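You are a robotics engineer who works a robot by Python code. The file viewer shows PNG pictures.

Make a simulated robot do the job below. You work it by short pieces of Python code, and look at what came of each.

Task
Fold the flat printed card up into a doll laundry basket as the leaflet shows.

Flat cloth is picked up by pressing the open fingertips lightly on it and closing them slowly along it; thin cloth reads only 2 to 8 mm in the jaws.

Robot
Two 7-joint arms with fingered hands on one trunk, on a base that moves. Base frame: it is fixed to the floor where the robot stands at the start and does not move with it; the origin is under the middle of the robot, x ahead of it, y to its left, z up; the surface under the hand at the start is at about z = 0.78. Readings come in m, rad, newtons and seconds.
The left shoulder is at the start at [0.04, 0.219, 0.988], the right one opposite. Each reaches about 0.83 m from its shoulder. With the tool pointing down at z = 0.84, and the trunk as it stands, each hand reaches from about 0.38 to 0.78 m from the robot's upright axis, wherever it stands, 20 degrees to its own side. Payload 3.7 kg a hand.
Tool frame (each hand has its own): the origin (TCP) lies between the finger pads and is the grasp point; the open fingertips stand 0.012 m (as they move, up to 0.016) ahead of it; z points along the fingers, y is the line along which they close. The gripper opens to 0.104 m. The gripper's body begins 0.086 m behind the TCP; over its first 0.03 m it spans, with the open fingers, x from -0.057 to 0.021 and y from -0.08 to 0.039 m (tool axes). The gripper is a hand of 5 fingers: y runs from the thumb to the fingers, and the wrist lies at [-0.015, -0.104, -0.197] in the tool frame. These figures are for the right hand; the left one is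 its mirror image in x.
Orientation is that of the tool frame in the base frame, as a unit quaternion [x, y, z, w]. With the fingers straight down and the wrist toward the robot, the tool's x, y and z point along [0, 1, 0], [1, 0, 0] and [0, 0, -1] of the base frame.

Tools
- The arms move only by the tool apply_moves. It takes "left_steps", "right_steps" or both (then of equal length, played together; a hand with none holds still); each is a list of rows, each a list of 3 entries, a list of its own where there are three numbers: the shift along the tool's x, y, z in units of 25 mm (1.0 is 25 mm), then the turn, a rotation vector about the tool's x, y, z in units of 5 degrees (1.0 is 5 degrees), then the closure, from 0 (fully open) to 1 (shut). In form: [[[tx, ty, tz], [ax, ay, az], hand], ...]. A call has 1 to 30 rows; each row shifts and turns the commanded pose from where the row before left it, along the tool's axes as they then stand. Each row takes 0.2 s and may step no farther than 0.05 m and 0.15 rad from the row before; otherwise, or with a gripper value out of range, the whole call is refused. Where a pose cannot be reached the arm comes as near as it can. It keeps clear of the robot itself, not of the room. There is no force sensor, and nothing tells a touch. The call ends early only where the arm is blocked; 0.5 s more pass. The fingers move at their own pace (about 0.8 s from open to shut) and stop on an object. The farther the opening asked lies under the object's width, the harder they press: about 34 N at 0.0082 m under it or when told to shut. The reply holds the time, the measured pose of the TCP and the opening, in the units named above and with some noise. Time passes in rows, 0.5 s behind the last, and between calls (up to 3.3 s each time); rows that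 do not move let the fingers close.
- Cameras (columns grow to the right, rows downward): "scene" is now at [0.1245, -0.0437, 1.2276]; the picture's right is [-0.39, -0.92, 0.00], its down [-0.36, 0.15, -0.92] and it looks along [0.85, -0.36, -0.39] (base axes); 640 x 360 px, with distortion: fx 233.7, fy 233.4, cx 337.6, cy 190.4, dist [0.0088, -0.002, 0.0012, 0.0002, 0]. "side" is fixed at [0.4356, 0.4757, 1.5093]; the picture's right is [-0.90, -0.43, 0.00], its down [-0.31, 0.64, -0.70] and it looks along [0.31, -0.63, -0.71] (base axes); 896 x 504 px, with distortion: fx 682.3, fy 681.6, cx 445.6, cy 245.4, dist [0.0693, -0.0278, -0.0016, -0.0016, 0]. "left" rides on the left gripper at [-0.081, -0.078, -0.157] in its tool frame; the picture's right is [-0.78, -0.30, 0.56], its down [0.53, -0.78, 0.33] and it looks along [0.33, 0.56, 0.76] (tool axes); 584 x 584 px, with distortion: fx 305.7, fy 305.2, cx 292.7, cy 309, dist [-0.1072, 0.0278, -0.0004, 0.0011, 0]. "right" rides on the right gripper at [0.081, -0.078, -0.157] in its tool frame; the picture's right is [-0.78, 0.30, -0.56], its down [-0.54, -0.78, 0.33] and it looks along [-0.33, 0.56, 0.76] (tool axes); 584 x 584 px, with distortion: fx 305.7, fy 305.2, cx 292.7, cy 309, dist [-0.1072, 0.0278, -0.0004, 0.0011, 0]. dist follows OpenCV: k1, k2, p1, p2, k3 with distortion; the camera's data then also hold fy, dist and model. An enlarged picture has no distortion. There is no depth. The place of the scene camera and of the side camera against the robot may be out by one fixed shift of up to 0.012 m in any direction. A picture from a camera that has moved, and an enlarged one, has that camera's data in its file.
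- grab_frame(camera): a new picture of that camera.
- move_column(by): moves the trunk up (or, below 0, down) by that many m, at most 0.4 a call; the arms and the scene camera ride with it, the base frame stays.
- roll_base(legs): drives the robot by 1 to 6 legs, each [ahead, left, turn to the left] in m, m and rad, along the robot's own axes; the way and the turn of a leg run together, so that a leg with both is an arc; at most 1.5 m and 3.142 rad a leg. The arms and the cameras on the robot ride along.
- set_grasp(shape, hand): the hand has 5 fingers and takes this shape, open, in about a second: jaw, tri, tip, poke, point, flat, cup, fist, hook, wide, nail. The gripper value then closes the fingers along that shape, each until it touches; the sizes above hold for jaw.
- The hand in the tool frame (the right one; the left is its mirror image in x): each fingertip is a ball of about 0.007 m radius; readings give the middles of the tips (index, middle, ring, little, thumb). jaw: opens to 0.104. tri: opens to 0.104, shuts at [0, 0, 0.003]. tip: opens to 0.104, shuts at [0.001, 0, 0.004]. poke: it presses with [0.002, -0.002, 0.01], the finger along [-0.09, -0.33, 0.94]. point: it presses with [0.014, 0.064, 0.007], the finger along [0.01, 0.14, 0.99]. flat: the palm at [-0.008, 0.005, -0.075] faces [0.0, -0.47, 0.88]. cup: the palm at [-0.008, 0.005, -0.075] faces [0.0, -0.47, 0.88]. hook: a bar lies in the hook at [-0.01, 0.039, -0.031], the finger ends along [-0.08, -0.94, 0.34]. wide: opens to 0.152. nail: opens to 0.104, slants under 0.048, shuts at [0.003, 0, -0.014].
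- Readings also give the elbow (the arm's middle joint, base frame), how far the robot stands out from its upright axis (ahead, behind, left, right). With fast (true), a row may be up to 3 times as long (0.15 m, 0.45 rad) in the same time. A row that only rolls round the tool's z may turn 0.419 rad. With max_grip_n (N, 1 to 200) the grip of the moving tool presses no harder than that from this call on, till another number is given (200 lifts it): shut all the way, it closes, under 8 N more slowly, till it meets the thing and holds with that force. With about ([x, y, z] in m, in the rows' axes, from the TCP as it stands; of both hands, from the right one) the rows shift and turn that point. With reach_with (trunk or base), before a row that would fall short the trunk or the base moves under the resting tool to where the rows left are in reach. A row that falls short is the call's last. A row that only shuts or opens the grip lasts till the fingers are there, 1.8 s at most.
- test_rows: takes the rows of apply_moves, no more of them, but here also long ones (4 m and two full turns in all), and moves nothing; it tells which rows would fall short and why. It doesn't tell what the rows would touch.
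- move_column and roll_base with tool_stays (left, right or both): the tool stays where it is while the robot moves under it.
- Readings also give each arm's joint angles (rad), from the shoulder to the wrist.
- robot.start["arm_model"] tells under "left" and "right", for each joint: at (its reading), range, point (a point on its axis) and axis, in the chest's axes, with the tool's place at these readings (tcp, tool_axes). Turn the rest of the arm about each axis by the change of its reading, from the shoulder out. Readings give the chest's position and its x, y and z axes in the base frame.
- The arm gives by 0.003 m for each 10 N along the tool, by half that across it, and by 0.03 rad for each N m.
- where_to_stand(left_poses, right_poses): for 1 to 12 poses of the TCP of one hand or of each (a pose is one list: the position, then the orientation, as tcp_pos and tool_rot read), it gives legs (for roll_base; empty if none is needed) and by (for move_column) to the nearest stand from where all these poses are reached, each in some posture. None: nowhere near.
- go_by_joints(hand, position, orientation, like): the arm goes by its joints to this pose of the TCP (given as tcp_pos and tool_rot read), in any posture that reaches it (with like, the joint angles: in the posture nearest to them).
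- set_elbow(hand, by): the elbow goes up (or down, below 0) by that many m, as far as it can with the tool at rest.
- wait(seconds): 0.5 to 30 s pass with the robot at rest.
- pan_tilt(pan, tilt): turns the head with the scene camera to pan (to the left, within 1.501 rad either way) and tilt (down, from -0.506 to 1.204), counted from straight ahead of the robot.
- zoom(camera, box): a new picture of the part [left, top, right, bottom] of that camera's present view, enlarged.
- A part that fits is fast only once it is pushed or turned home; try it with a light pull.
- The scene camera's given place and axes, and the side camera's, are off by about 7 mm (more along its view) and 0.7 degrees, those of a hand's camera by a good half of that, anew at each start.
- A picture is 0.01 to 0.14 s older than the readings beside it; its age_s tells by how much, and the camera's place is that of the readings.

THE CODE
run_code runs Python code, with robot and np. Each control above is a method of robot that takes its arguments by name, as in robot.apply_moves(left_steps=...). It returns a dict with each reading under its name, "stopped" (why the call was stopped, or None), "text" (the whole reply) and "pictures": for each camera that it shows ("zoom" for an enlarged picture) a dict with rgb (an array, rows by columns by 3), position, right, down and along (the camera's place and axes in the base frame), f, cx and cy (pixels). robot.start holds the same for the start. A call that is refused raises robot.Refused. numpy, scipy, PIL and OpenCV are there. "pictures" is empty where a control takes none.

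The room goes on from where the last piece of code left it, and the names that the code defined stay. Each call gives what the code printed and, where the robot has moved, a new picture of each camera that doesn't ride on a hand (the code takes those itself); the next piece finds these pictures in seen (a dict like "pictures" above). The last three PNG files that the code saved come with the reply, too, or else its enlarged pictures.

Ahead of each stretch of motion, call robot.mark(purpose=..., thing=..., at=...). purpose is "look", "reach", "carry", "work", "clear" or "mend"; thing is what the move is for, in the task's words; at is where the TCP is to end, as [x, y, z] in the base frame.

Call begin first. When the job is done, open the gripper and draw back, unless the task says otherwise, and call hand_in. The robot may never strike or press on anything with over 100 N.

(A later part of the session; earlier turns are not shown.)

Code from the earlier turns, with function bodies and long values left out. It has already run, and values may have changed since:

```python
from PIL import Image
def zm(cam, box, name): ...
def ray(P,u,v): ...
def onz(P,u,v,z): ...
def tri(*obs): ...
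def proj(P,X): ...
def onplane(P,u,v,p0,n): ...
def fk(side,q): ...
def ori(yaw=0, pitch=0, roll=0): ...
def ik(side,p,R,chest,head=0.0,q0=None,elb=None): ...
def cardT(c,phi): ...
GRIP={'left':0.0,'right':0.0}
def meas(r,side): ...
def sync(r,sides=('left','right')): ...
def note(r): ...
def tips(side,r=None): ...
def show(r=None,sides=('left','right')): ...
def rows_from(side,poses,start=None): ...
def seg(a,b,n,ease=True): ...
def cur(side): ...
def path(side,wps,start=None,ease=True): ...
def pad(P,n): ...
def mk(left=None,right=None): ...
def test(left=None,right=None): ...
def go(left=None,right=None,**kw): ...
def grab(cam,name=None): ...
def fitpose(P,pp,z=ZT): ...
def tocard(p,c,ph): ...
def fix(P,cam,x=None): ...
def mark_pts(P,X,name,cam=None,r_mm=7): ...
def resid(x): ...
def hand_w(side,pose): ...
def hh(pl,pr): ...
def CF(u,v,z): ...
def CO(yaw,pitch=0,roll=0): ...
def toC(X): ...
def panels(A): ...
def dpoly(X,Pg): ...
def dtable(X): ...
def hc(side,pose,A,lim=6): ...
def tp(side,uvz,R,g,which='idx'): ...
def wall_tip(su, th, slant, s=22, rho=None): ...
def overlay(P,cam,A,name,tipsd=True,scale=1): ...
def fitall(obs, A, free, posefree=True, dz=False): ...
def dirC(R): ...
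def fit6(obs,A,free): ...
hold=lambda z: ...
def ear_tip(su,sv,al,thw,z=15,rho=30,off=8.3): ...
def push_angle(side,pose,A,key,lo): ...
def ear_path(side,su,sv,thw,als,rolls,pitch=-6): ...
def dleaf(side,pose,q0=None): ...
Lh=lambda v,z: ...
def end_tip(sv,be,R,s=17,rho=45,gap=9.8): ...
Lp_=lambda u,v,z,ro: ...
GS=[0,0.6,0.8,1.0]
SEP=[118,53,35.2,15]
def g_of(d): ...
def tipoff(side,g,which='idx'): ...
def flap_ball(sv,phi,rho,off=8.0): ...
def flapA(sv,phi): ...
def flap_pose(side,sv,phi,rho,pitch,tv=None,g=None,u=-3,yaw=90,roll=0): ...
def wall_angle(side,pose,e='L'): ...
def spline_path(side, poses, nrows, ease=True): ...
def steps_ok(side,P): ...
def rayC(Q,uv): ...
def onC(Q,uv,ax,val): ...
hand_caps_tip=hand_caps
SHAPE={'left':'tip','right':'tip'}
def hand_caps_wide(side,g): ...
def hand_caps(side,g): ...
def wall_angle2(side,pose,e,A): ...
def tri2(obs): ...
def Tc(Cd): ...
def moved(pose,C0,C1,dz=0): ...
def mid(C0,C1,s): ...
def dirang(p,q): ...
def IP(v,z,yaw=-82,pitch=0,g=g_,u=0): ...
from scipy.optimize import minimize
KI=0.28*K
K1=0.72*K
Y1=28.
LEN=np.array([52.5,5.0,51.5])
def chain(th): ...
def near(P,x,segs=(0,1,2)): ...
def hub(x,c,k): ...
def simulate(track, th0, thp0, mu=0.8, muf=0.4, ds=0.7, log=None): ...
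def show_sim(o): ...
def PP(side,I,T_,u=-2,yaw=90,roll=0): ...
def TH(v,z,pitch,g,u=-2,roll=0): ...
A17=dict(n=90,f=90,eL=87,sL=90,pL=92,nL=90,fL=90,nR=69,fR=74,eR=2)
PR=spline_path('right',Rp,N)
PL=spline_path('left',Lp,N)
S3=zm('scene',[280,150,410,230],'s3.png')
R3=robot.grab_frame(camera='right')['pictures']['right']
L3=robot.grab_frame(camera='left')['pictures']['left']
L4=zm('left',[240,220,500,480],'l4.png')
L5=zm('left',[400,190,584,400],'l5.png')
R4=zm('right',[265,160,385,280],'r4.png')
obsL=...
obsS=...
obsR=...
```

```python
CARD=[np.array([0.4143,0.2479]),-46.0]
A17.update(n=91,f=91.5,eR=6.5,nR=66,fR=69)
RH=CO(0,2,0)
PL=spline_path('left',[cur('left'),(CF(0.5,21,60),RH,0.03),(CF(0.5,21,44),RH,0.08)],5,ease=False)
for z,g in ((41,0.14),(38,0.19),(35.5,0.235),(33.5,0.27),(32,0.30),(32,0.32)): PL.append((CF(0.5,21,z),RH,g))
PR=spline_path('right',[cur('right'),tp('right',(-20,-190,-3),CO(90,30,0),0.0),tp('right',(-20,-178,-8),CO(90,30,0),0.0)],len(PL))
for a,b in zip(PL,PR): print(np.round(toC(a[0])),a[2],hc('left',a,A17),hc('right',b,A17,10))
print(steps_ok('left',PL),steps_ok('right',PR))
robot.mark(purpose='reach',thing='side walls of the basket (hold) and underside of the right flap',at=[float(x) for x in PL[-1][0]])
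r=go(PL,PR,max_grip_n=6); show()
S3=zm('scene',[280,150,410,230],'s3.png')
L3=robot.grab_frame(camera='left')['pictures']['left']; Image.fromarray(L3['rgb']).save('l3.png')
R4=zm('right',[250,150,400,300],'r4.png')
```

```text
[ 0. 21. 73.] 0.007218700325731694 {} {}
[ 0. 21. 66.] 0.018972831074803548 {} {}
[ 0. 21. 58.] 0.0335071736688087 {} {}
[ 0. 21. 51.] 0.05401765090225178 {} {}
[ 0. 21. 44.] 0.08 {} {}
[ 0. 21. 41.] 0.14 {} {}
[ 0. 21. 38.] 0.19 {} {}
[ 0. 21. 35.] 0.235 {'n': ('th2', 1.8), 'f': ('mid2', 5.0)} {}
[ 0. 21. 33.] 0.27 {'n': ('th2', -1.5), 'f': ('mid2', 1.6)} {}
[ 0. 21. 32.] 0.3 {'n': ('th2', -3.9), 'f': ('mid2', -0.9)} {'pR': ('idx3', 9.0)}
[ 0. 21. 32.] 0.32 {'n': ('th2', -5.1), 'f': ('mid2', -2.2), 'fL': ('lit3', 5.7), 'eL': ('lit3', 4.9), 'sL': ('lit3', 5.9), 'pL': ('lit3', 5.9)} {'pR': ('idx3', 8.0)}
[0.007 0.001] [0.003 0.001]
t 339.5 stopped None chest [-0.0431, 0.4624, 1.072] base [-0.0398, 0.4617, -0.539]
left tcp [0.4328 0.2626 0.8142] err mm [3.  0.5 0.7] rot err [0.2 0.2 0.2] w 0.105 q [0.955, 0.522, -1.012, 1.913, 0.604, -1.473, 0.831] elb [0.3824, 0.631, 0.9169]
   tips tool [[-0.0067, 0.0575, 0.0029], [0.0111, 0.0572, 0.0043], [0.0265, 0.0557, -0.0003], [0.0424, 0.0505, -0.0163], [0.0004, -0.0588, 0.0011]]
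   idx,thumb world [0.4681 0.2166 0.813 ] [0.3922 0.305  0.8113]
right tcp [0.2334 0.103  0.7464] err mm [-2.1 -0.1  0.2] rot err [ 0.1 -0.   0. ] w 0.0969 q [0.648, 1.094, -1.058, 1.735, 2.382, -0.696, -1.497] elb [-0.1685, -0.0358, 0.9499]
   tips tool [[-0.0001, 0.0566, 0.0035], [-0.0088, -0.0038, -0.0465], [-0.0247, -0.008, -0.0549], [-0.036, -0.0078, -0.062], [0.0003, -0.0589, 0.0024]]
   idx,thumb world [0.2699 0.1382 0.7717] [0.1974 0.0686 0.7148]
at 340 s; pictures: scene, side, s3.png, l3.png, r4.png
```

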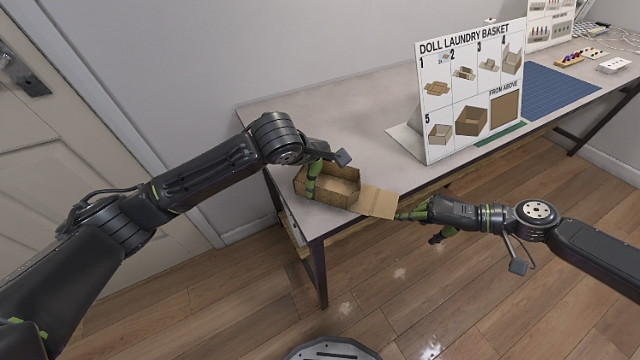

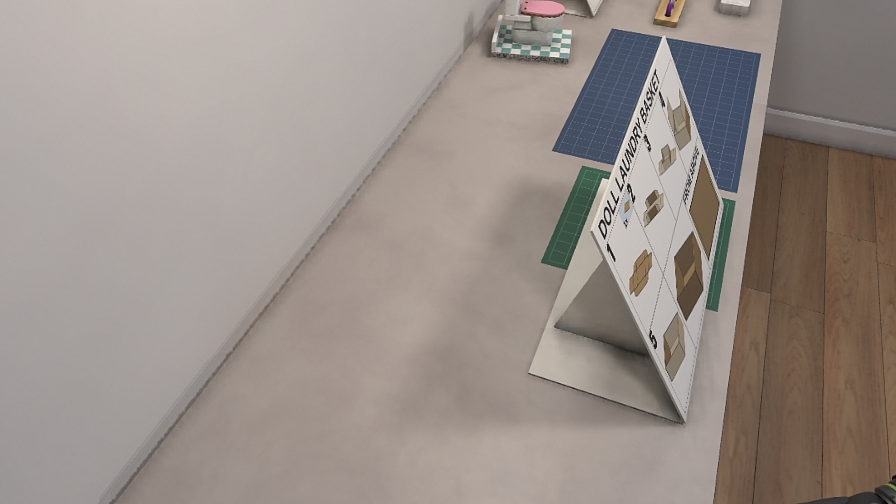

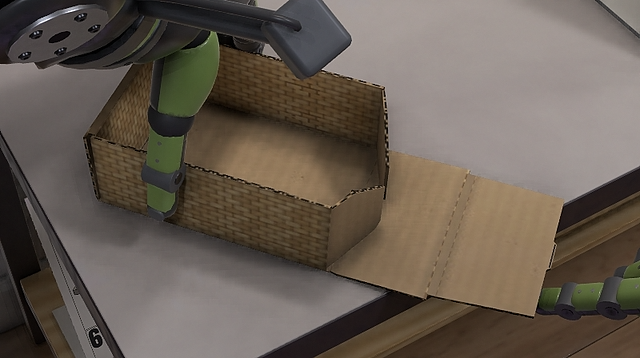

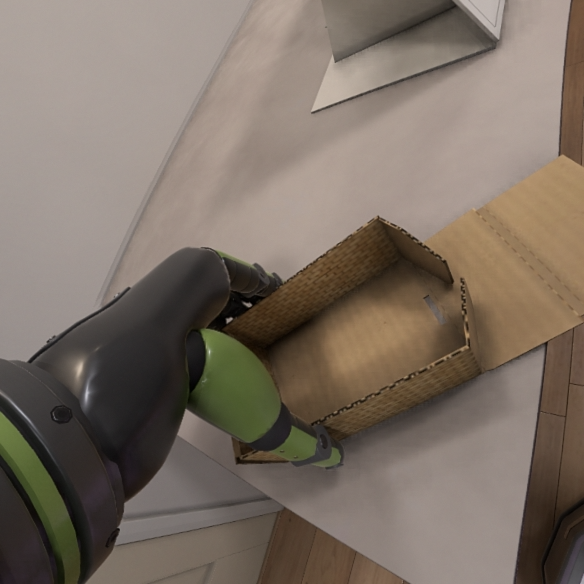

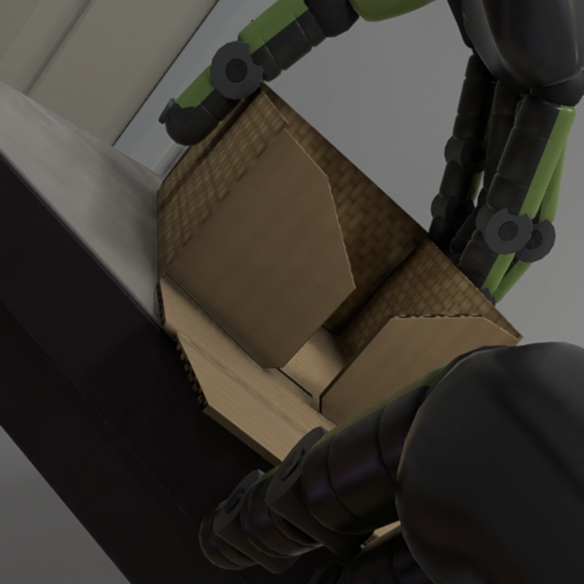

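```python
L4=zm('left',[330,140,584,400],'l4.png')
obsS=[('scene',S3,'n',3,(332,208)),('scene',S3,'n',0,(328,270)),('scene',S3,'f',3,(383,88)),('scene',S3,'eR',3,(425,298)),('scene',S3,'pR',3,(534,317)),('scene',S3,'pR',2,(563,198)),('scene',S3,'eR',2,(468,168)),('scene',S3,'floor',3,(98,201)),('scene',S3,'n',2,(91,136))]
fitall(obsS,A17,['n','f','eR'])
way=[tp('right',(-20,-166,-8),CO(90,30,0),0.0),tp('right',(-16,-148,14),CO(90,27,0),0.0),tp('right',(-9,-124,38),CO(90,22,0),0.0),tp('right',(-5,-97,48),CO(90,16,0),0.0),tp('right',(-4,-76,46),CO(90,12,0),0.0)]
PR=spline_path('right',[cur('right')]+way,18)
for b in PR: print(np.round(toC(b[0]+b[1]@tipoff('right',0))),wall_angle('right',b,'R'),hc('right',b,dict(A17,eR=90),12).get('table'),hh(cur('left'),b))
print(steps_ok('right',PR))
```

```text
pose [415.4376 246.9992 -46.2858] {'n': 94.6, 'f': 91.9, 'eR': 3.3} res [-0.   0.  -1.2  0.5  0.2  0.1 -0.3 -0.6 -1.3 -0.8 -0.9  0.4 -0.2  0.   1.6  0.1  2.1  1.5]
[ -20. -173.   -8.] (np.float64(2.0), 'p', 'idx3', [-21.0, -179.0, -2.0]) None (187, 'th3', 'idx3')
[ -20. -168.   -8.] (np.float64(6.0), 'p', 'idx2', [-22.0, -180.0, 4.0]) None (182, 'th3', 'idx3')
[ -20. -163.   -8.] (np.float64(8.0), 'p', 'idx2', [-22.0, -178.0, 7.0]) None (177, 'th3', 'idx3')
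[ -19. -159.   -4.] (np.float64(12.0), 'p', 'idx2', [-21.0, -179.0, 16.0]) None (173, 'th3', 'idx3')
[ -18. -155.    3.] (np.float64(17.0), 'p', 'idx2', [-20.0, -175.0, 23.0]) None (168, 'th3', 'idx3')
[ -17. -150.   11.] (np.float64(23.0), 'p', 'idx2', [-19.0, -173.0, 34.0]) None (162, 'th3', 'idx3')
[ -15. -145.   17.] (np.float64(28.0), 'p', 'idx2', [-18.0, -167.0, 41.0]) None (156, 'th2', 'idx3')
[ -14. -140.   23.] (np.float64(33.0), 'p', 'idx2', [-16.0, -164.0, 51.0]) None (150, 'th2', 'idx3')
[ -12. -134.   30.] (np.float64(38.0), 'p', 'idx2', [-15.0, -158.0, 57.0]) None (144, 'th1', 'idx3')
[ -10. -128.   35.] (np.float64(43.0), 'p', 'idx1', [-13.0, -154.0, 66.0]) None (136, 'cam', 'idx1')
[  -8. -121.   40.] (np.float64(47.0), 'p', 'idx1', [-11.0, -147.0, 72.0]) None (128, 'cam', 'idx1')
[  -7. -114.   44.] (np.float64(53.0), 'p', 'idx1', [-10.0, -138.0, 76.0]) None (119, 'cam', 'idx1')
[  -6. -106.   47.] (np.float64(58.0), 'p', 'idx2', [-8.0, -115.0, 61.0]) None (111, 'cam', 'idx1')
[ -5. -99.  48.] (np.float64(64.0), 'p', 'idx2', [-7.0, -108.0, 62.0]) None (104, 'cam', 'palm')
[ -5. -92.  48.] (np.float64(71.0), 's', 'idx3', [-5.0, -92.0, 48.0]) None (98, 'cam', 'palm')
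[ -4. -86.  47.] (np.float64(77.0), 'e', 'idx3', [-4.0, -86.0, 47.0]) None (93, 'cam', 'palm')
[ -4. -81.  47.] (np.float64(83.0), 'e', 'idx3', [-4.0, -81.0, 47.0]) None (89, 'cam', 'palm')
[ -4. -76.  46.] (np.float64(89.0), 'e', 'idx3', [-4.0, -76.0, 46.0]) None (86, 'cam', 'palm')
[0.01 0.03]
at 342 s; pictures: l4.png
```

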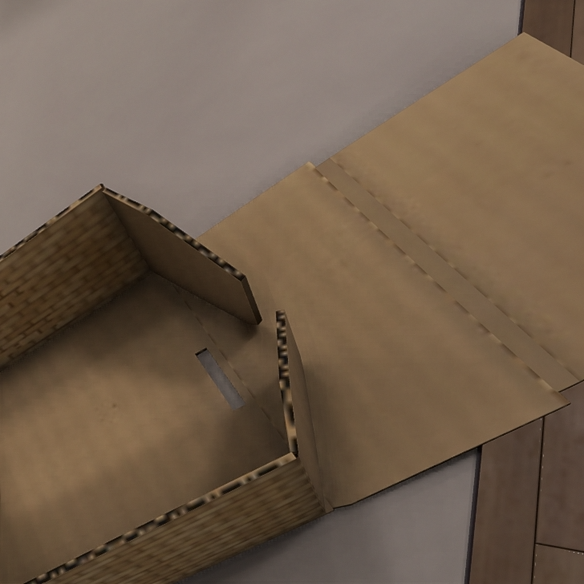

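```python
way=[tp('right',(-20,-165,-8),CO(90,30,0),0.0),tp('right',(-16,-146,7),CO(90,29,0),0.0),tp('right',(-11,-124,22),CO(90,26,0),0.0),tp('right',(-7,-106,33),CO(90,22,0),0.0)]
PR=spline_path('right',[cur('right')]+way,13)
for b in PR: print(np.round(toC(b[0]+b[1]@tipoff('right',0))),wall_angle('right',b,'R'),hc('right',b,dict(A17,eR=90),12).get('table'))
robot.mark(purpose='work',thing='right end wall (fold up)',at=[float(x) for x in PR[-1][0]])
r=go(None,PR); show()
S3=zm('scene',[280,140,410,220],'s3.png')
L3=robot.grab_frame(camera='left')['pictures']['left']; Image.fromarray(L3['rgb']).save('l3.png')
R3=robot.grab_frame(camera='right')['pictures']['right']; Image.fromarray(R3['rgb']).save('r3.png')
```

```text
[ -20. -174.   -8.] (np.float64(2.0), 'p', 'idx3', [-21.0, -179.0, -2.0]) None
[ -20. -168.   -8.] (np.float64(6.0), 'p', 'idx2', [-22.0, -180.0, 4.0]) None
[ -20. -162.   -8.] (np.float64(8.0), 'p', 'idx2', [-22.0, -180.0, 10.0]) None
[ -19. -157.   -4.] (np.float64(13.0), 'p', 'idx2', [-21.0, -177.0, 16.0]) None
[ -17. -151.    2.] (np.float64(18.0), 'p', 'idx2', [-20.0, -174.0, 25.0]) ('idx3', 11.5)
[ -16. -144.    8.] (np.float64(23.0), 'p', 'idx2', [-18.0, -171.0, 34.0]) ('idx3', 8.6)
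[ -14. -138.   13.] (np.float64(28.0), 'p', 'idx1', [-17.0, -167.0, 42.0]) ('idx3', 8.5)
[ -13. -131.   17.] (np.float64(33.0), 'p', 'idx1', [-16.0, -163.0, 49.0]) ('idx3', 11.6)
[ -11. -125.   21.] (np.float64(37.0), 'p', 'idx1', [-15.0, -159.0, 57.0]) None
[ -10. -119.   25.] (np.float64(42.0), 'p', 'idx1', [-14.0, -155.0, 65.0]) None
[  -9. -114.   28.] (np.float64(46.0), 'p', 'idx1', [-13.0, -149.0, 69.0]) None
[  -8. -109.   31.] (np.float64(49.0), 'p', 'idx1', [-12.0, -144.0, 72.0]) None
[  -7. -106.   33.] (np.float64(52.0), 'p', 'idx2', [-9.0, -116.0, 46.0]) None
t 345.5 stopped None chest [-0.0426, 0.4627, 1.0714] base [-0.0398, 0.4617, -0.539]
left tcp [0.4327 0.2624 0.8151] err mm [2.9 0.3 1.6] rot err [0.2 0.2 0.2] w 0.1027 q [0.956, 0.524, -1.011, 1.913, 0.607, -1.475, 0.829] elb [0.3815, 0.6299, 0.915]
   tips tool [[-0.0048, 0.0581, 0.0023], [0.0109, 0.0526, 0.0042], [0.0269, 0.0533, -0.0001], [0.0426, 0.0592, -0.0209], [0.0007, -0.0598, 0.0007]]
   idx,thumb world [0.4698 0.2173 0.8146] [0.3916 0.3058 0.8126]
right tcp [0.2922 0.1415 0.7941] err mm [-1.8  0.1 -0.5] rot err [0.2 0.1 0.2] w 0.0988 q [1.037, 0.97, -1.304, 1.808, 2.002, -0.639, -0.923] elb [-0.1034, -0.0487, 0.9756]
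   tips tool [[0.0003, 0.0597, 0.002], [-0.0088, -0.0038, -0.0465], [-0.0247, -0.008, -0.0549], [-0.036, -0.0078, -0.062], [0.0003, -0.0589, 0.0024]]
   idx,thumb world [0.3322 0.1808 0.8147] [0.2535 0.1043 0.7697]
at 345 s; pictures: scene, side, s3.png, l3.png, r3.png
```

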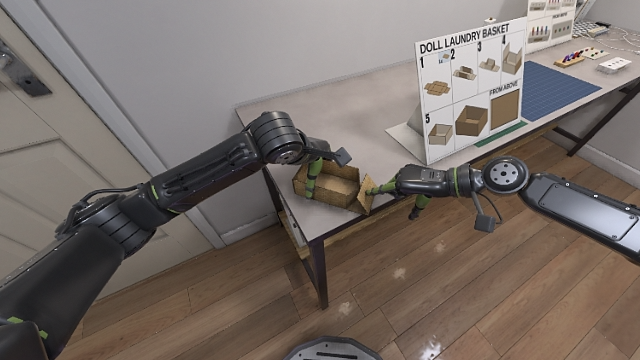

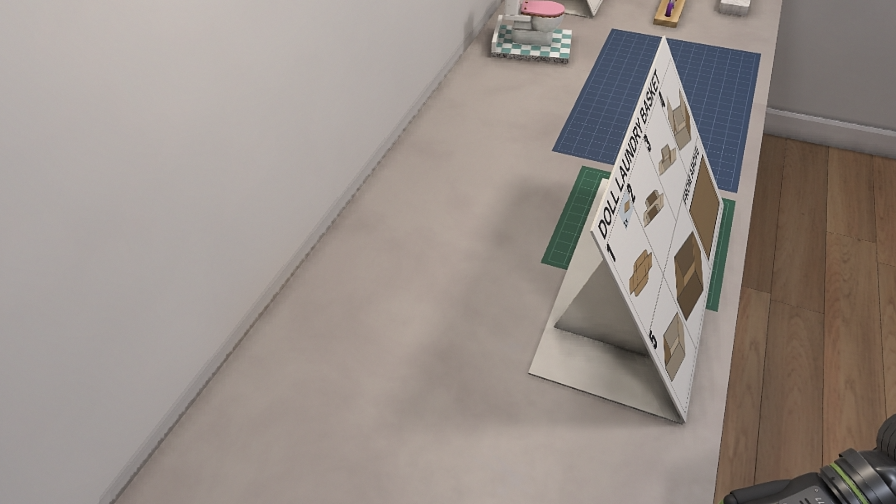

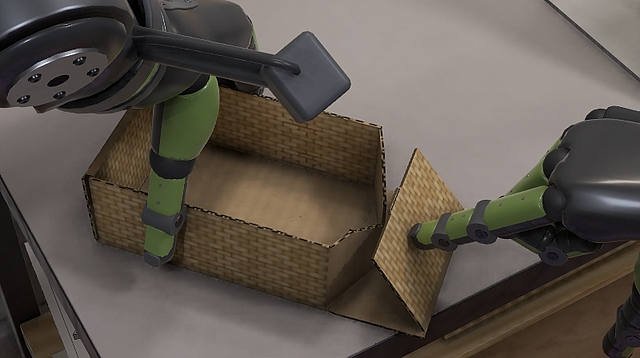

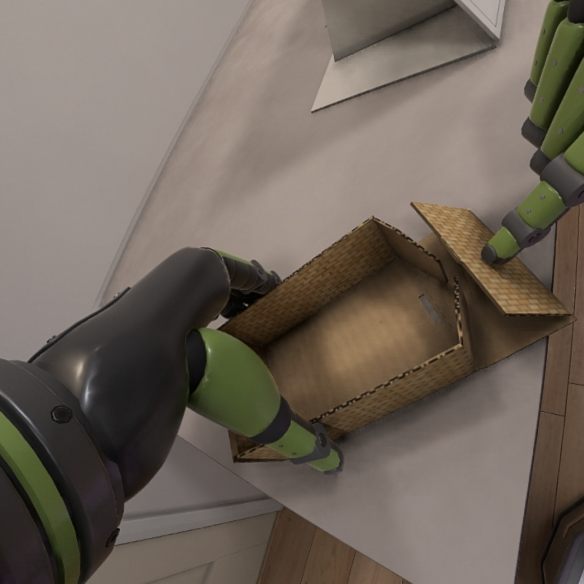

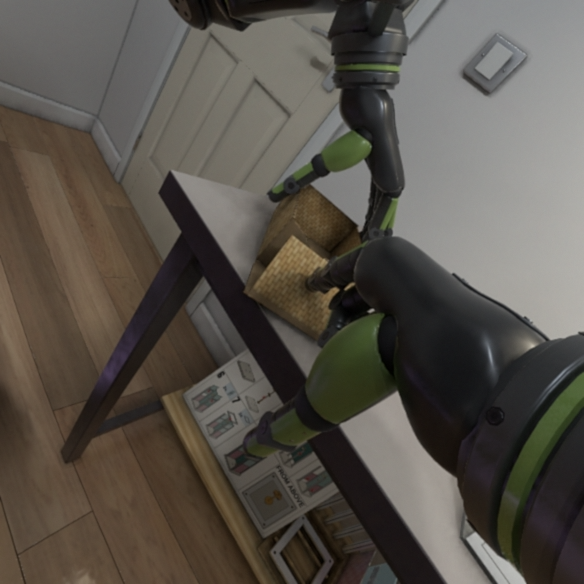

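```python
L4=zm('left',[340,170,584,414],'l4.png')
S4=zm('scene',[335,165,395,215],'s4.png')
R4=zm('right',[230,170,380,340],'r4.png')
```

```text
at 345 s; pictures: l4.png, s4.png, r4.png
```

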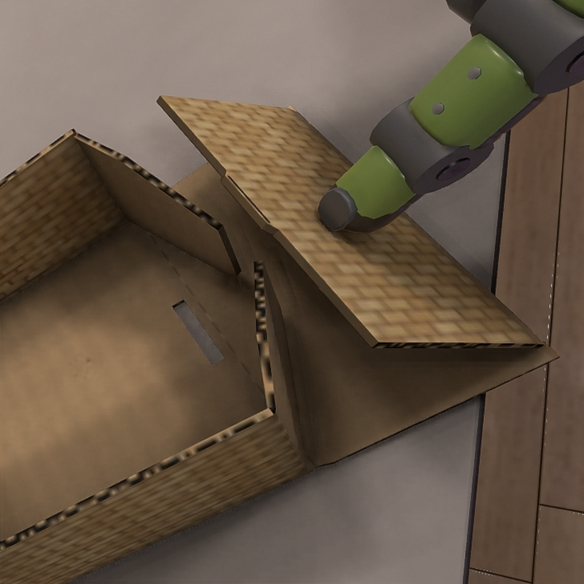

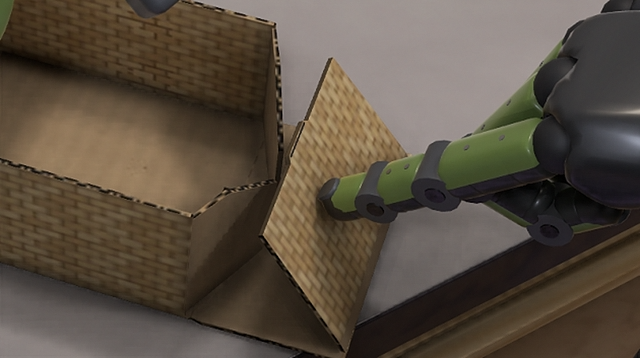

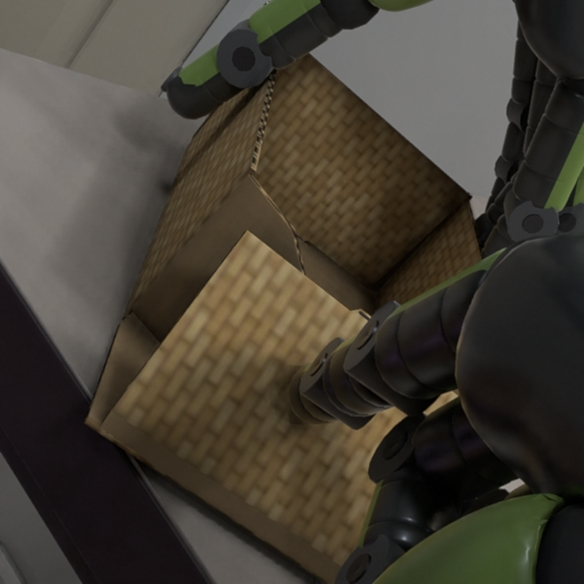

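```python
print(KI,K1,Y1,LEN)
obsL=[('left',L4,'f',3,(73,133)),('left',L4,'n',3,(271,413)),('left',L4,'n',0,(309,468)),('left',L4,'fR',3,(221,226)),('left',L4,'nR',3,(258,263)),
('left',L4,'eR',3,(558,355)),('left',L4,'pR',2,(160,98)),('left',L4,'pR',3,(377,345)),('left',L4,'pR',0,(543,344)),('left',L4,'pR',1,(291,107))]
obsS=[('scene',S4,'n',3,(192,215)),('scene',S4,'n',0,(188,315)),('scene',S4,'f',3,(273,25)),('scene',S4,'pR',3,(262,236)),('scene',S4,'pR',2,(331,58)),('scene',S4,'nR',3,(274,181))]
obsR=[('right',R4,'n',3,(252,172)),('right',R4,'n',0,(130,315)),('right',R4,'pR',3,(248,232)),('right',R4,'eR',3,(86,423)),('right',R4,'pR',0,(113,409)),('right',R4,'nR',3,(299,241))]
A17.update(sR=60,pR=60)
fitall(obsL,A17,['n','f','eR','sR','pR','nR','fR'])
C,B=fitall(obsL+obsS+obsR,A17,['n','f','eR','sR','pR','nR','fR'])
print(toC(tips('right')[0]),toC(tips('left')))
```

```text
0.36400000000000005 0.9359999999999999 28.0 [52.5  5.  51.5]
pose [416.8802 247.9559 -46.6674] {'n': 93.4, 'f': 91.7, 'eR': 3.5, 'sR': 103.1, 'pR': 22.2, 'nR': 67.0, 'fR': 68.2} res [ 1.2 -0.2  0.7 -0.8  0.3  1.5 -0.3 -0.3  0.4  1.7 -0.7  0.1  0.7  0.5 -0.3 -0.5 -1.  -1.2  0.1 -0.2]
pose [418.0239 247.1345 -47.1406] {'n': 85.7, 'f': 92.0, 'eR': 3.2, 'sR': 100.5, 'pR': 24.7, 'nR': 68.7, 'fR': 68.0} res [ 1.1 -0.7  4.   5.4 -1.1  1.  -0.7 -0.6 -0.   2.8 -2.3  0.3  0.9 -0.4 -1.  -1.  -2.1 -1.3  0.2 -0.7 -3.1  7.5 -2.5  2.2  1.3  1.9 -0.9  1.7  0.8
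  2.1 -3.3  2.7 -4.3 -2.   0.2  0.3  0.9  1.2  2.1 -0.7  1.6  0.4  5.1 22.2]
[  -8.7302 -105.6702   33.1867] [[ 60.5073  18.6674  33.0667]
 [ 55.0248  34.3538  31.0096]
 [ 55.5499  50.3527  35.3384]
 [ 60.7712  66.0545  56.3177]
 [-57.4014  23.8468  31.0805]]
at 345 s; pictures: none, as the robot has not moved
```

```python
CARD=[np.array([0.4165,0.2478]),-46.6]
A17.update(n=93,f=92,eR=3.5,sR=100,pR=25,nR=67,fR=68)
def hand_caps(side,g):
    if SHAPE[side]=='wide': return hand_caps_wide(side,g)
    if SHAPE[side]=='jaw': return hand_caps_wide(side,1-(np.interp(g,GS,SEP)-15)/152)
    return hand_caps_tip(side,g)
way=[tp('right',(-11,-113,46),CO(90,18,0),0.0),tp('right',(-14,-110,64),CO(90,11,0),0.0),tp('right',(-12,-97,72),CO(90,4,0),0.0)]
PR=spline_path('right',[cur('right')]+way,8)
for b in PR: print(np.round(toC(b[0]+b[1]@tipoff('right',0))),hh(cur('left'),b),dleaf('right',b))
print(steps_ok('right',PR))
robot.mark(purpose='mend',thing='right ears (push them in so that the end wall can rise)',at=[float(x) for x in PR[-1][0]])
r=go(None,PR)
r=note(robot.set_grasp(shape='jaw',hand='right')); SHAPE['right']='jaw'; GRIP['right']=0.0
show(); print(toC(tips('right')))
S3=zm('scene',[280,140,410,220],'s3.png')
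L4=zm('left',[340,150,584,414],'l4.png')
R3=robot.grab_frame(camera='right')['pictures']['right']; Image.fromarray(R3['rgb']).save('r3.png')
```

```text
[  -9. -110.   37.] (119, 'th1', 'idx3') (146, np.float64(0.0), np.float64(1.82), np.float64(-0.64))
[ -10. -112.   42.] (116, 'cam', 'idx1') (149, np.float64(0.0), np.float64(1.84), np.float64(-0.66))
[ -11. -113.   48.] (110, 'cam', 'idx1') (152, np.float64(0.0), np.float64(1.86), np.float64(-0.69))
[ -12. -112.   56.] (101, 'cam', 'idx1') (156, np.float64(0.0), np.float64(1.88), np.float64(-0.74))
[ -14. -110.   63.] (93, 'cam', 'idx1') (160, np.float64(0.0), np.float64(1.89), np.float64(-0.8))
[ -14. -107.   67.] (84, 'cam', 'palm') (163, np.float64(0.0), np.float64(1.89), np.float64(-0.85))
[ -13. -102.   70.] (76, 'cam', 'palm') (164, np.float64(0.0), np.float64(1.88), np.float64(-0.91))
[-12. -97.  72.] (70, 'cam', 'palm') (165, np.float64(0.0), np.float64(1.86), np.float64(-0.94))
[0.01  0.053]
t 348.5 stopped None chest [-0.0416, 0.4613, 1.0687] base [-0.0398, 0.4617, -0.539]
left tcp [0.4326 0.2624 0.8151] err mm [2.8 0.3 1.6] rot err [0.2 0.2 0.2] w 0.1027 q [0.958, 0.522, -1.011, 1.915, 0.609, -1.478, 0.829] elb [0.3815, 0.6299, 0.915]
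   tips tool [[-0.0066, 0.0579, 0.0025], [0.0109, 0.0526, 0.0042], [0.0269, 0.0533, -0.0001], [0.0426, 0.0592, -0.0209], [0.0007, -0.0598, 0.0007]]
   idx,thumb world [0.4682 0.2162 0.8144] [0.3915 0.3058 0.8126]
right tcp [0.2944 0.1499 0.8522] err mm [-1.2 -0.1  0.8] rot err [ 0.2 -0.1 -0.2] w 0.0941 q [1.403, 0.866, -1.443, 1.876, 1.71, -0.92, -0.374] elb [-0.0534, -0.0514, 1.0374]
   tips tool [[0.0058, 0.0569, 0.0035], [-0.0114, 0.0511, 0.0048], [-0.0273, 0.052, 0.0027], [-0.0438, 0.0453, -0.0135], [0.0003, -0.0589, 0.0024]]
   idx,thumb world [0.332  0.1931 0.8529] [0.2515 0.11   0.8455]
[[ -18.3458  -98.9558   71.3983]
 [  -1.1697 -104.7094   69.6529]
 [  14.7358 -104.0261   71.7924]
 [  31.2267 -111.9607   87.4344]
 [ -13.2914 -214.5435   63.9787]]
at 349 s; pictures: scene, side, s3.png, l4.png, r3.png
```

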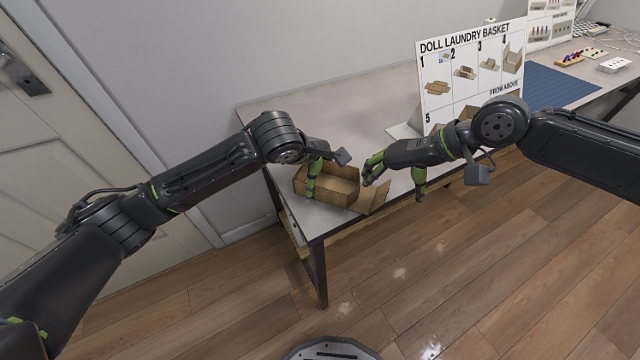

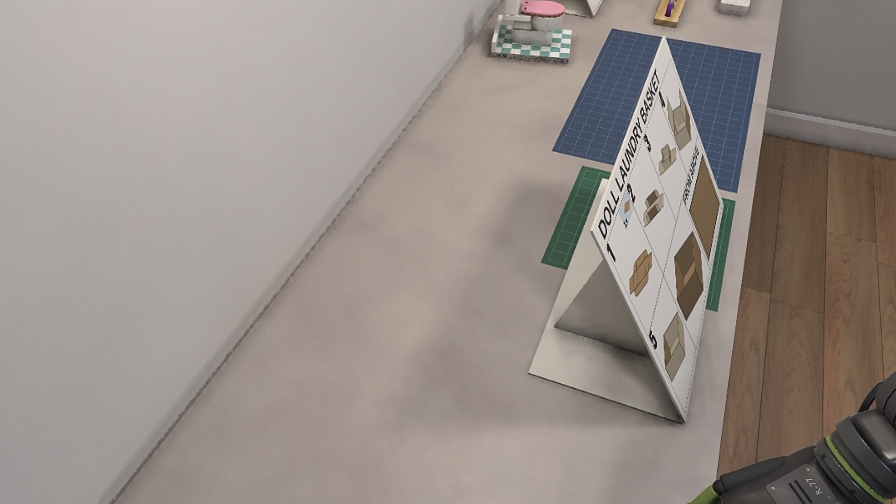

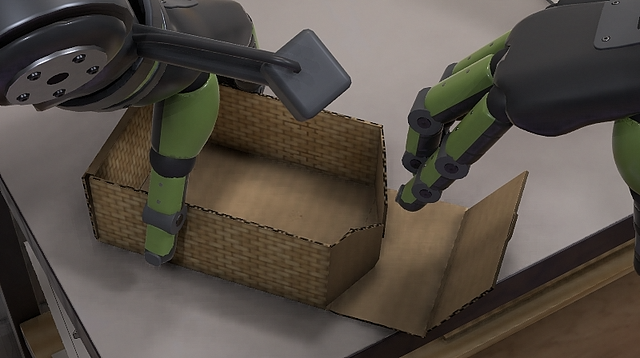

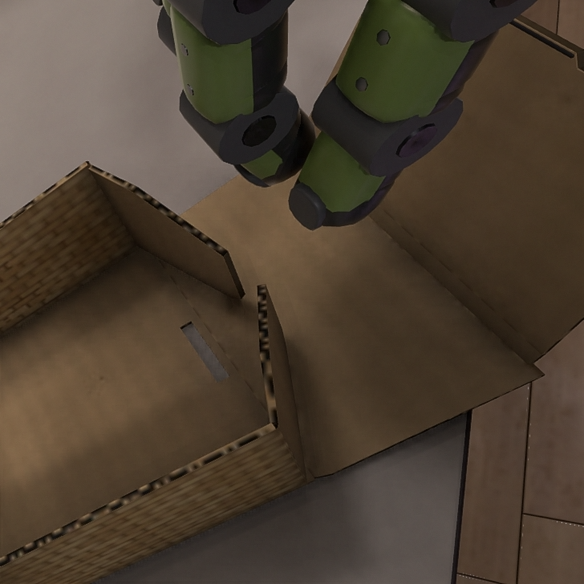

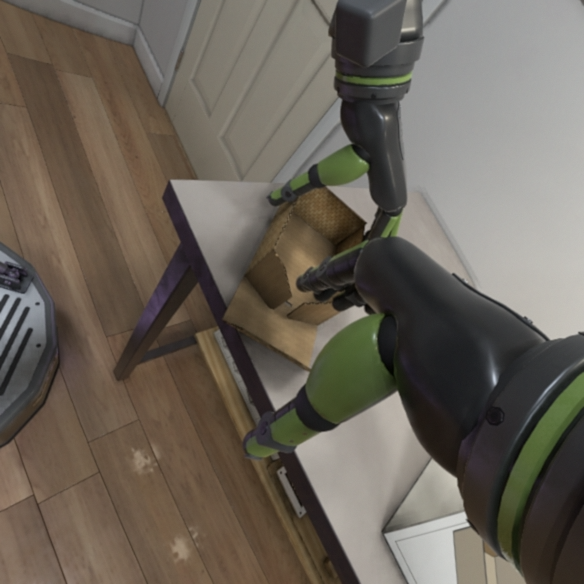

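```python
A17.update(sR=40,pR=12)
RJ=CO(90,3,0)
way=[tp('right',(-11.5,-96,50),RJ,0.0),tp('right',(-11.5,-93,30),RJ,0.0),tp('right',(-11.5,-84,25),RJ,0.0),tp('right',(-11.5,-69,25),RJ,0.0)]
PR=spline_path('right',[cur('right')]+way,12)
for b in PR: print(np.round(toC(b[0]+b[1]@tipoff('right',0))),hh(cur('left'),b),hc('right',b,A17))
print(steps_ok('right',PR))
robot.mark(purpose='work',thing='right ears (fold in)',at=[float(x) for x in PR[-1][0]])
r=go(None,PR)
show(); print(toC(tips('right')))
S3=zm('scene',[280,140,410,220],'s3.png')
L4=zm('left',[340,150,584,414],'l4.png')
R3=robot.grab_frame(camera='right')['pictures']['right']; Image.fromarray(R3['rgb']).save('r3.png')
```

```text
[-12. -97.  68.] (71, 'cam', 'palm') {}
[-12. -97.  64.] (73, 'cam', 'palm') {}
[-12. -96.  58.] (75, 'cam', 'palm') {}
[-12. -96.  51.] (77, 'cam', 'palm') {}
[-11. -96.  44.] (80, 'cam', 'palm') {}
[-11. -95.  37.] (84, 'cam', 'palm') {}
[-11. -93.  31.] (86, 'cam', 'palm') {'nR': ('mid3', 5.1)}
[-11. -89.  26.] (87, 'cam', 'palm') {'nR': ('idx3', 1.8), 'fR': ('ring3', 2.1)}
[-12. -83.  25.] (83, 'idx2', 'lit3') {'nR': ('idx3', -4.0), 'fR': ('ring3', -3.8)}
[-12. -77.  25.] (78, 'idx2', 'lit3') {'nR': ('idx3', -7.8), 'fR': ('ring3', -7.7)}
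[-12. -73.  25.] (73, 'idx2', 'lit3') {'nR': ('idx3', -7.8), 'fR': ('ring3', -6.9)}
[-12. -69.  25.] (70, 'idx2', 'lit3') {'nR': ('idx2', -5.6), 'fR': ('lit3', -6.8)}
[0.008 0.005]
t 352.3 stopped None chest [-0.0414, 0.4615, 1.0687] base [-0.0398, 0.4618, -0.539]
left tcp [0.4329 0.2628 0.815 ] err mm [3.1 0.7 1.5] rot err [0.2 0.3 0.2] w 0.1027 q [0.958, 0.524, -1.009, 1.916, 0.609, -1.478, 0.831] elb [0.3815, 0.6299, 0.915]
   tips tool [[-0.0066, 0.0579, 0.0025], [0.0112, 0.0532, 0.0041], [0.0269, 0.0533, -0.0001], [0.0426, 0.0592, -0.0209], [0.0007, -0.0598, 0.0007]]
   idx,thumb world [0.4685 0.2166 0.8142] [0.3918 0.3062 0.8125]
right tcp [0.3149 0.1695 0.8037] err mm [-1.4  0.6 -1.8] rot err [ 0.1 -0.3 -0.2] w 0.0984 q [1.325, 0.766, -1.484, 1.812, 1.593, -0.853, -0.342] elb [-0.0277, -0.0411, 1.0114]
   tips tool [[0.0055, 0.0606, 0.0017], [-0.0112, 0.0605, 0.0045], [-0.0283, 0.0605, -0.001], [-0.0433, 0.0577, -0.018], [0.0003, -0.0589, 0.0024]]
   idx,thumb world [0.3553 0.215  0.8055] [0.2719 0.1296 0.7979]
[[ -18.1859  -67.0002   23.9647]
 [  -1.482   -67.0042   21.1864]
 [  15.6092  -67.385    26.7007]
 [  30.5716  -71.2115   43.5329]
 [ -13.4357 -186.2834   16.4314]]
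at 353 s; pictures: scene, side, s3.png, l4.png, r3.png
```

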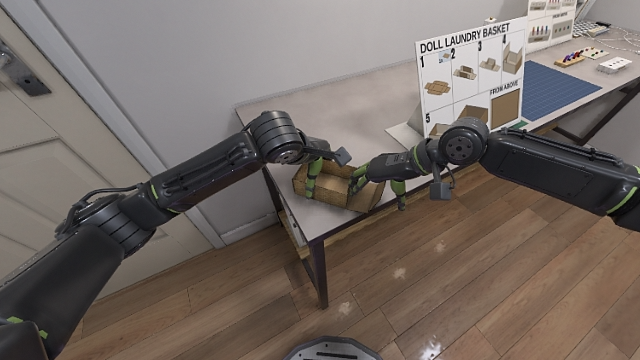

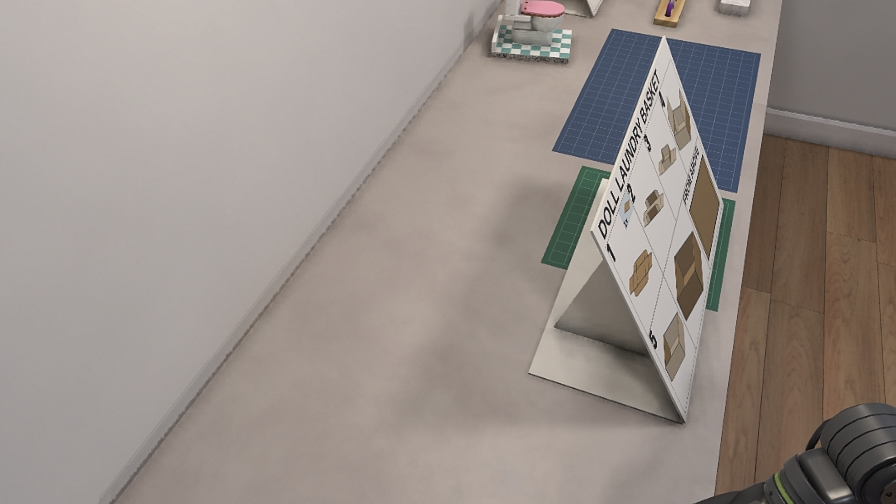

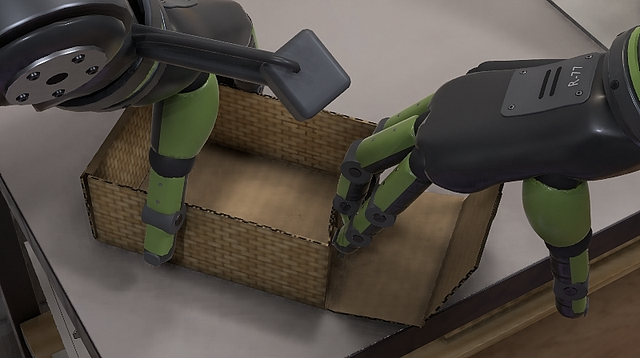

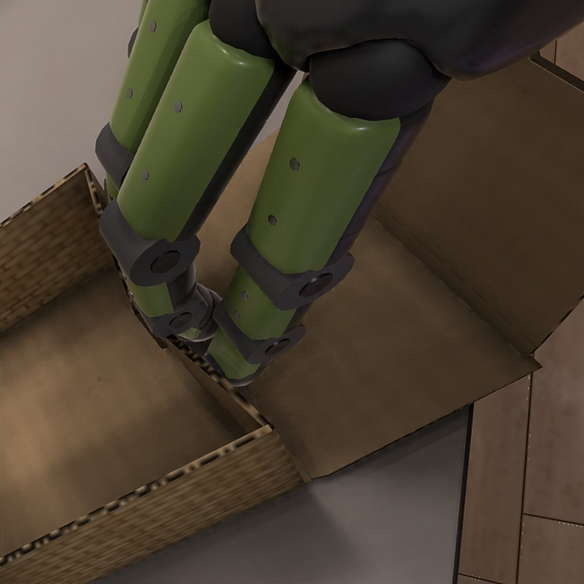

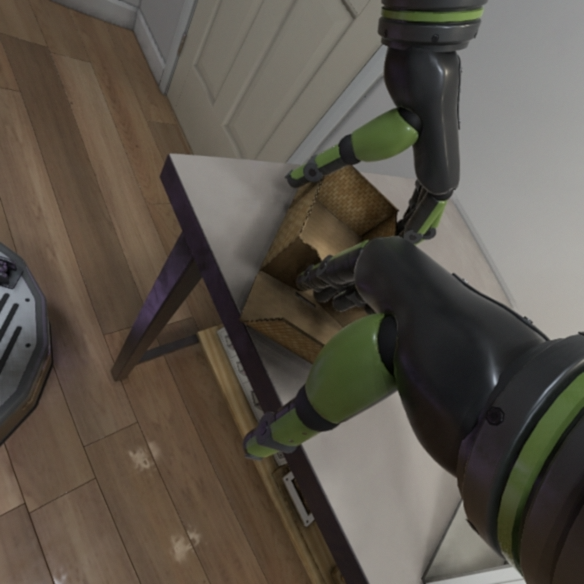

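```python
S4=zm('scene',[335,160,395,210],'s4.png')
L5=zm('left',[500,270,584,354],'l5.png')
R4=zm('right',[230,250,350,380],'r4.png')
```

```text
at 353 s; pictures: s4.png, l5.png, r4.png
```

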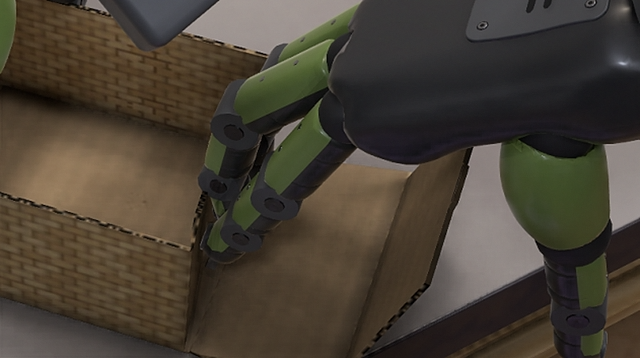

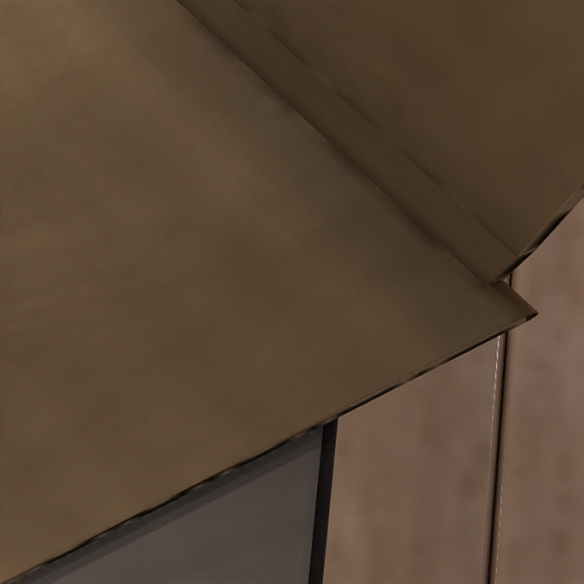

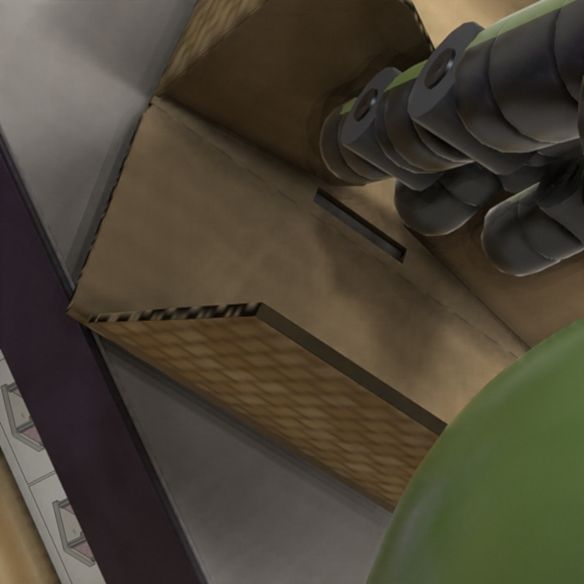

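```python
obsL=[('left',L4,'f',3,(86,166)),('left',L4,'n',3,(270,428)),('left',L4,'n',0,(306,480)),('left',L5,'eR',3,(537,315)),('left',L5,'sR',3,(521,262)),('left',L5,'sR',0,(492,283))]
obsS=[('scene',S4,'n',3,(191,250)),('scene',S4,'n',0,(185,351)),('scene',S4,'pR',3,(428,285))]
obsR=[('right',R4,'n',0,(155,97)),('right',R4,'pR',3,(259,308)),('right',R4,'eR',3,(68,310)),('right',R4,'pR',0,(92,320)),('right',R4,None,(-10,-63.9,0),(317,196)),('right',R4,None,(10,-63.9,0),(405,255))]
A17.update(eR=12,sR=26,pR=26)
fitall(obsL,A17,['n','f','eR'])
fitall(obsR,A17,['eR','pR'])
C,B=fitall(obsL+obsS+obsR,A17,['n','f','eR','sR','pR'])
```

```text
pose [418.2333 247.7584 -46.5371] {'n': 92.4, 'f': 92.3, 'eR': 7.0} res [ 0.2 -0.2  0.6 -0.4 -0.3  1.1 -2.4  0.5  3.  -1.6 -1.1  0.6]
pose [418.1753 249.4433 -46.5129] {'eR': 12.3, 'pR': 34.2} res [-0.3 -0.7 -0.6 -0.3  1.  -0.8  0.   1.3  0.5  0.5 -0.8  0.1]
pose [417.6345 248.3053 -46.5824] {'n': 94.5, 'f': 91.4, 'eR': 11.9, 'sR': 61.8, 'pR': -4.0} res [ 0.3 -0.2 -0.  -1.3  0.4  2.  -1.3 -0.1  0.1 -1.2 -0.2 -0.  -0.2  1.7 -1.4  1.8 -1.6  2.  -0.4  0.3 -0.3  0.4  0.7  0.4  1.4 -0.1  0.5  1.5 -0.8
  1.2]
at 353 s; pictures: none, as the robot has not moved
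```

```python
CARD=[np.array([0.4180,0.2485]),-46.5]
A17.update(n=93,f=92,eR=12,sR=30,pR=30,nR=100,fR=100)
Q=fix(L5,'left')
for uv in ((492,283),(521,262),(584,187)): print(onC(Q,uv,0,-43.4))
def balls2d(side,pose,names=None):
    n,X,Rr=hand_w(side,pose); Xc=toC(X)
    m=np.array([any(k.startswith(p) for p in names) for k in n])
    return np.c_[np.abs(Xc[m,1])*np.where((Xc[m,1]<0)==(side=='right'),1,-1),Xc[m,2]],Rr[m]*1000+0.75,n[m]
def nearv(P,X):
    D=P[1:]-P[:-1]; S=np.clip(np.einsum('bkd,kd->bk',X[:,None]-P[None,:-1],D)/(D*D).sum(1),0,1)
    Qp=P[None,:-1]+S[...,None]*D[None]; d=np.linalg.norm(X[:,None]-Qp,axis=2); i=d.argmin(1); b=np.arange(len(X))
    return d[b,i],i,S[b,i],Qp[b,i]
def sim2(side,poses,th0,thp0,mu=0.8,names=('th','idx'),ds=0.8,Mear=0):
    th=np.array(th0,float); thp=np.array(thp0,float); rad=np.pi/180; KN=2.; out=[]
    Bs=[balls2d(side,p,names) for p in poses]; nb=min(len(b[0]) for b in Bs)
    def res(b):
        o=[];r=[];nn=[]
        for k in sorted(set(b[2])):
            m=b[2]==k; X=b[0][m]; R_=b[1][m]; K=10 if k[-1]!='1' else 14; t=np.linspace(0,1,K); s=np.linspace(0,1,len(X))
            o.append(np.c_[np.interp(t,s,X[:,0]),np.interp(t,s,X[:,1])]); r.append(np.interp(t,s,R_)); nn+=[k]*K
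        return np.vstack(o),np.concatenate(r),np.array(nn)
    Bs=[res(b) for b in Bs]; last=Bs[0][0]; Rr=Bs[0][1]; nn=Bs[0][2]; N=np.zeros(len(Rr))
    for a,b in zip(Bs[:-1],Bs[1:]):
        n=max(1,int(np.abs(b[0]-a[0]).max()/ds))
        for j in range(n):
            X=a[0]+(b[0]-a[0])*(j+1)/n; P0=chain(th); d0,i0,s0,q0=nearv(P0,last); nr=(last-q0)/d0[:,None]; tg=np.c_[-nr[:,1],nr[:,0]]
            def E(x):
                e=sum(0.5*KI*a_*a_+hub(a_-p_,K1*Y1,K1) for a_,p_ in zip(x,thp))*rad
                P=chain(x); d=nearv(P,X)[0]; e+=0.5*KN*(np.maximum(Rr-d,0)**2).sum()
                sl=((P[i0]+s0[:,None]*(P[i0+1]-P[i0])-q0-(X-last))*tg).sum(1); e+=(mu*N*np.sqrt(sl*sl+0.002)).sum()
                if x[0]>92: e+=0.5*40*(x[0]-92)**2*rad
                return e+Mear*x[0]*rad
            for it in range(3):
                x=minimize(E,th,method='BFGS',options={'gtol':1e-4}).x; N=0.5*N+0.5*KN*np.maximum(Rr-nearv(chain(x),X)[0],0)
            th=x; thp=np.clip(thp,th-Y1,th+Y1); last=X
        d,i,s,q=nearv(chain(th),last)
        out.append((np.round(th).tolist(),{str(k):(round(float(N[nn==k].sum()),1),int(i[nn==k][N[nn==k].argmax()]),int(s[nn==k][N[nn==k].argmax()]*LEN[i[nn==k][N[nn==k].argmax()]])) for k in set(nn[N>0.02])}))
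    return out,th,thp
W=[((70,26),(160,16)),((72,27),(140,13)),((73,29),(130,17)),((73,33),(123,26)),((73,38),(116,36)),((80,47),(110,46))]
poses=[cur('right')]+[PP('right',I,T,u=-11.5) for I,T in W]
import time
for mu in (0.5,1.0):
    t0=time.time(); o,th,thp=sim2('right',poses,[12,30,30],[16.7,41.7,41.7],mu)
    print(mu,round(time.time()-t0))
    for w,x in zip(W,o): print('  ',w,x)
for p in poses: print(round(p[2],2),hh(cur('left'),p))
```

```text
[ -43.4 -119.2    8.5]
[ -43.4 -120.9   10.5]
[ -43.4 -123.1   22.1]
0.5 2
   ((70, 26), (160, 16)) ([12.0, 30.0, 30.0], {})
   ((72, 27), (140, 13)) ([12.0, 31.0, 31.0], {'th1': (0.0, 2, 51)})
   ((73, 29), (130, 17)) ([15.0, 33.0, 32.0], {'th1': (0.1, 2, 51)})
   ((73, 33), (123, 26)) ([25.0, 36.0, 30.0], {'th3': (2.1, 1, 5)})
   ((73, 38), (116, 36)) ([31.0, 33.0, 31.0], {'th3': (0.5, 2, 3)})
   ((80, 47), (110, 46)) ([27.0, 35.0, 34.0], {'th3': (0.3, 2, 17)})
1.0 2
   ((70, 26), (160, 16)) ([12.0, 30.0, 30.0], {})
   ((72, 27), (140, 13)) ([11.0, 31.0, 32.0], {'th1': (0.1, 2, 51)})
   ((73, 29), (130, 17)) ([13.0, 34.0, 33.0], {'th3': (0.3, 2, 3), 'th1': (0.1, 2, 51)})
   ((73, 33), (123, 26)) ([23.0, 41.0, 33.0], {'th3': (3.2, 2, 0)})
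   ((73, 38), (116, 36)) ([32.0, 33.0, 31.0], {'th3': (0.3, 2, 3)})
   ((80, 47), (110, 46)) ([28.0, 34.0, 33.0], {'th3': (0.2, 2, 16)})
0.0 (70, 'idx2', 'lit3')
0.25 (69, 'idx2', 'lit2')
0.45 (71, 'idx1', 'lit2')
0.55 (69, 'idx1', 'lit1')
0.63 (61, 'th1', 'idx1')
0.71 (50, 'th1', 'idx1')
0.85 (49, 'th1', 'idx1')
at 353 s; pictures: none, as the robot has not moved
```

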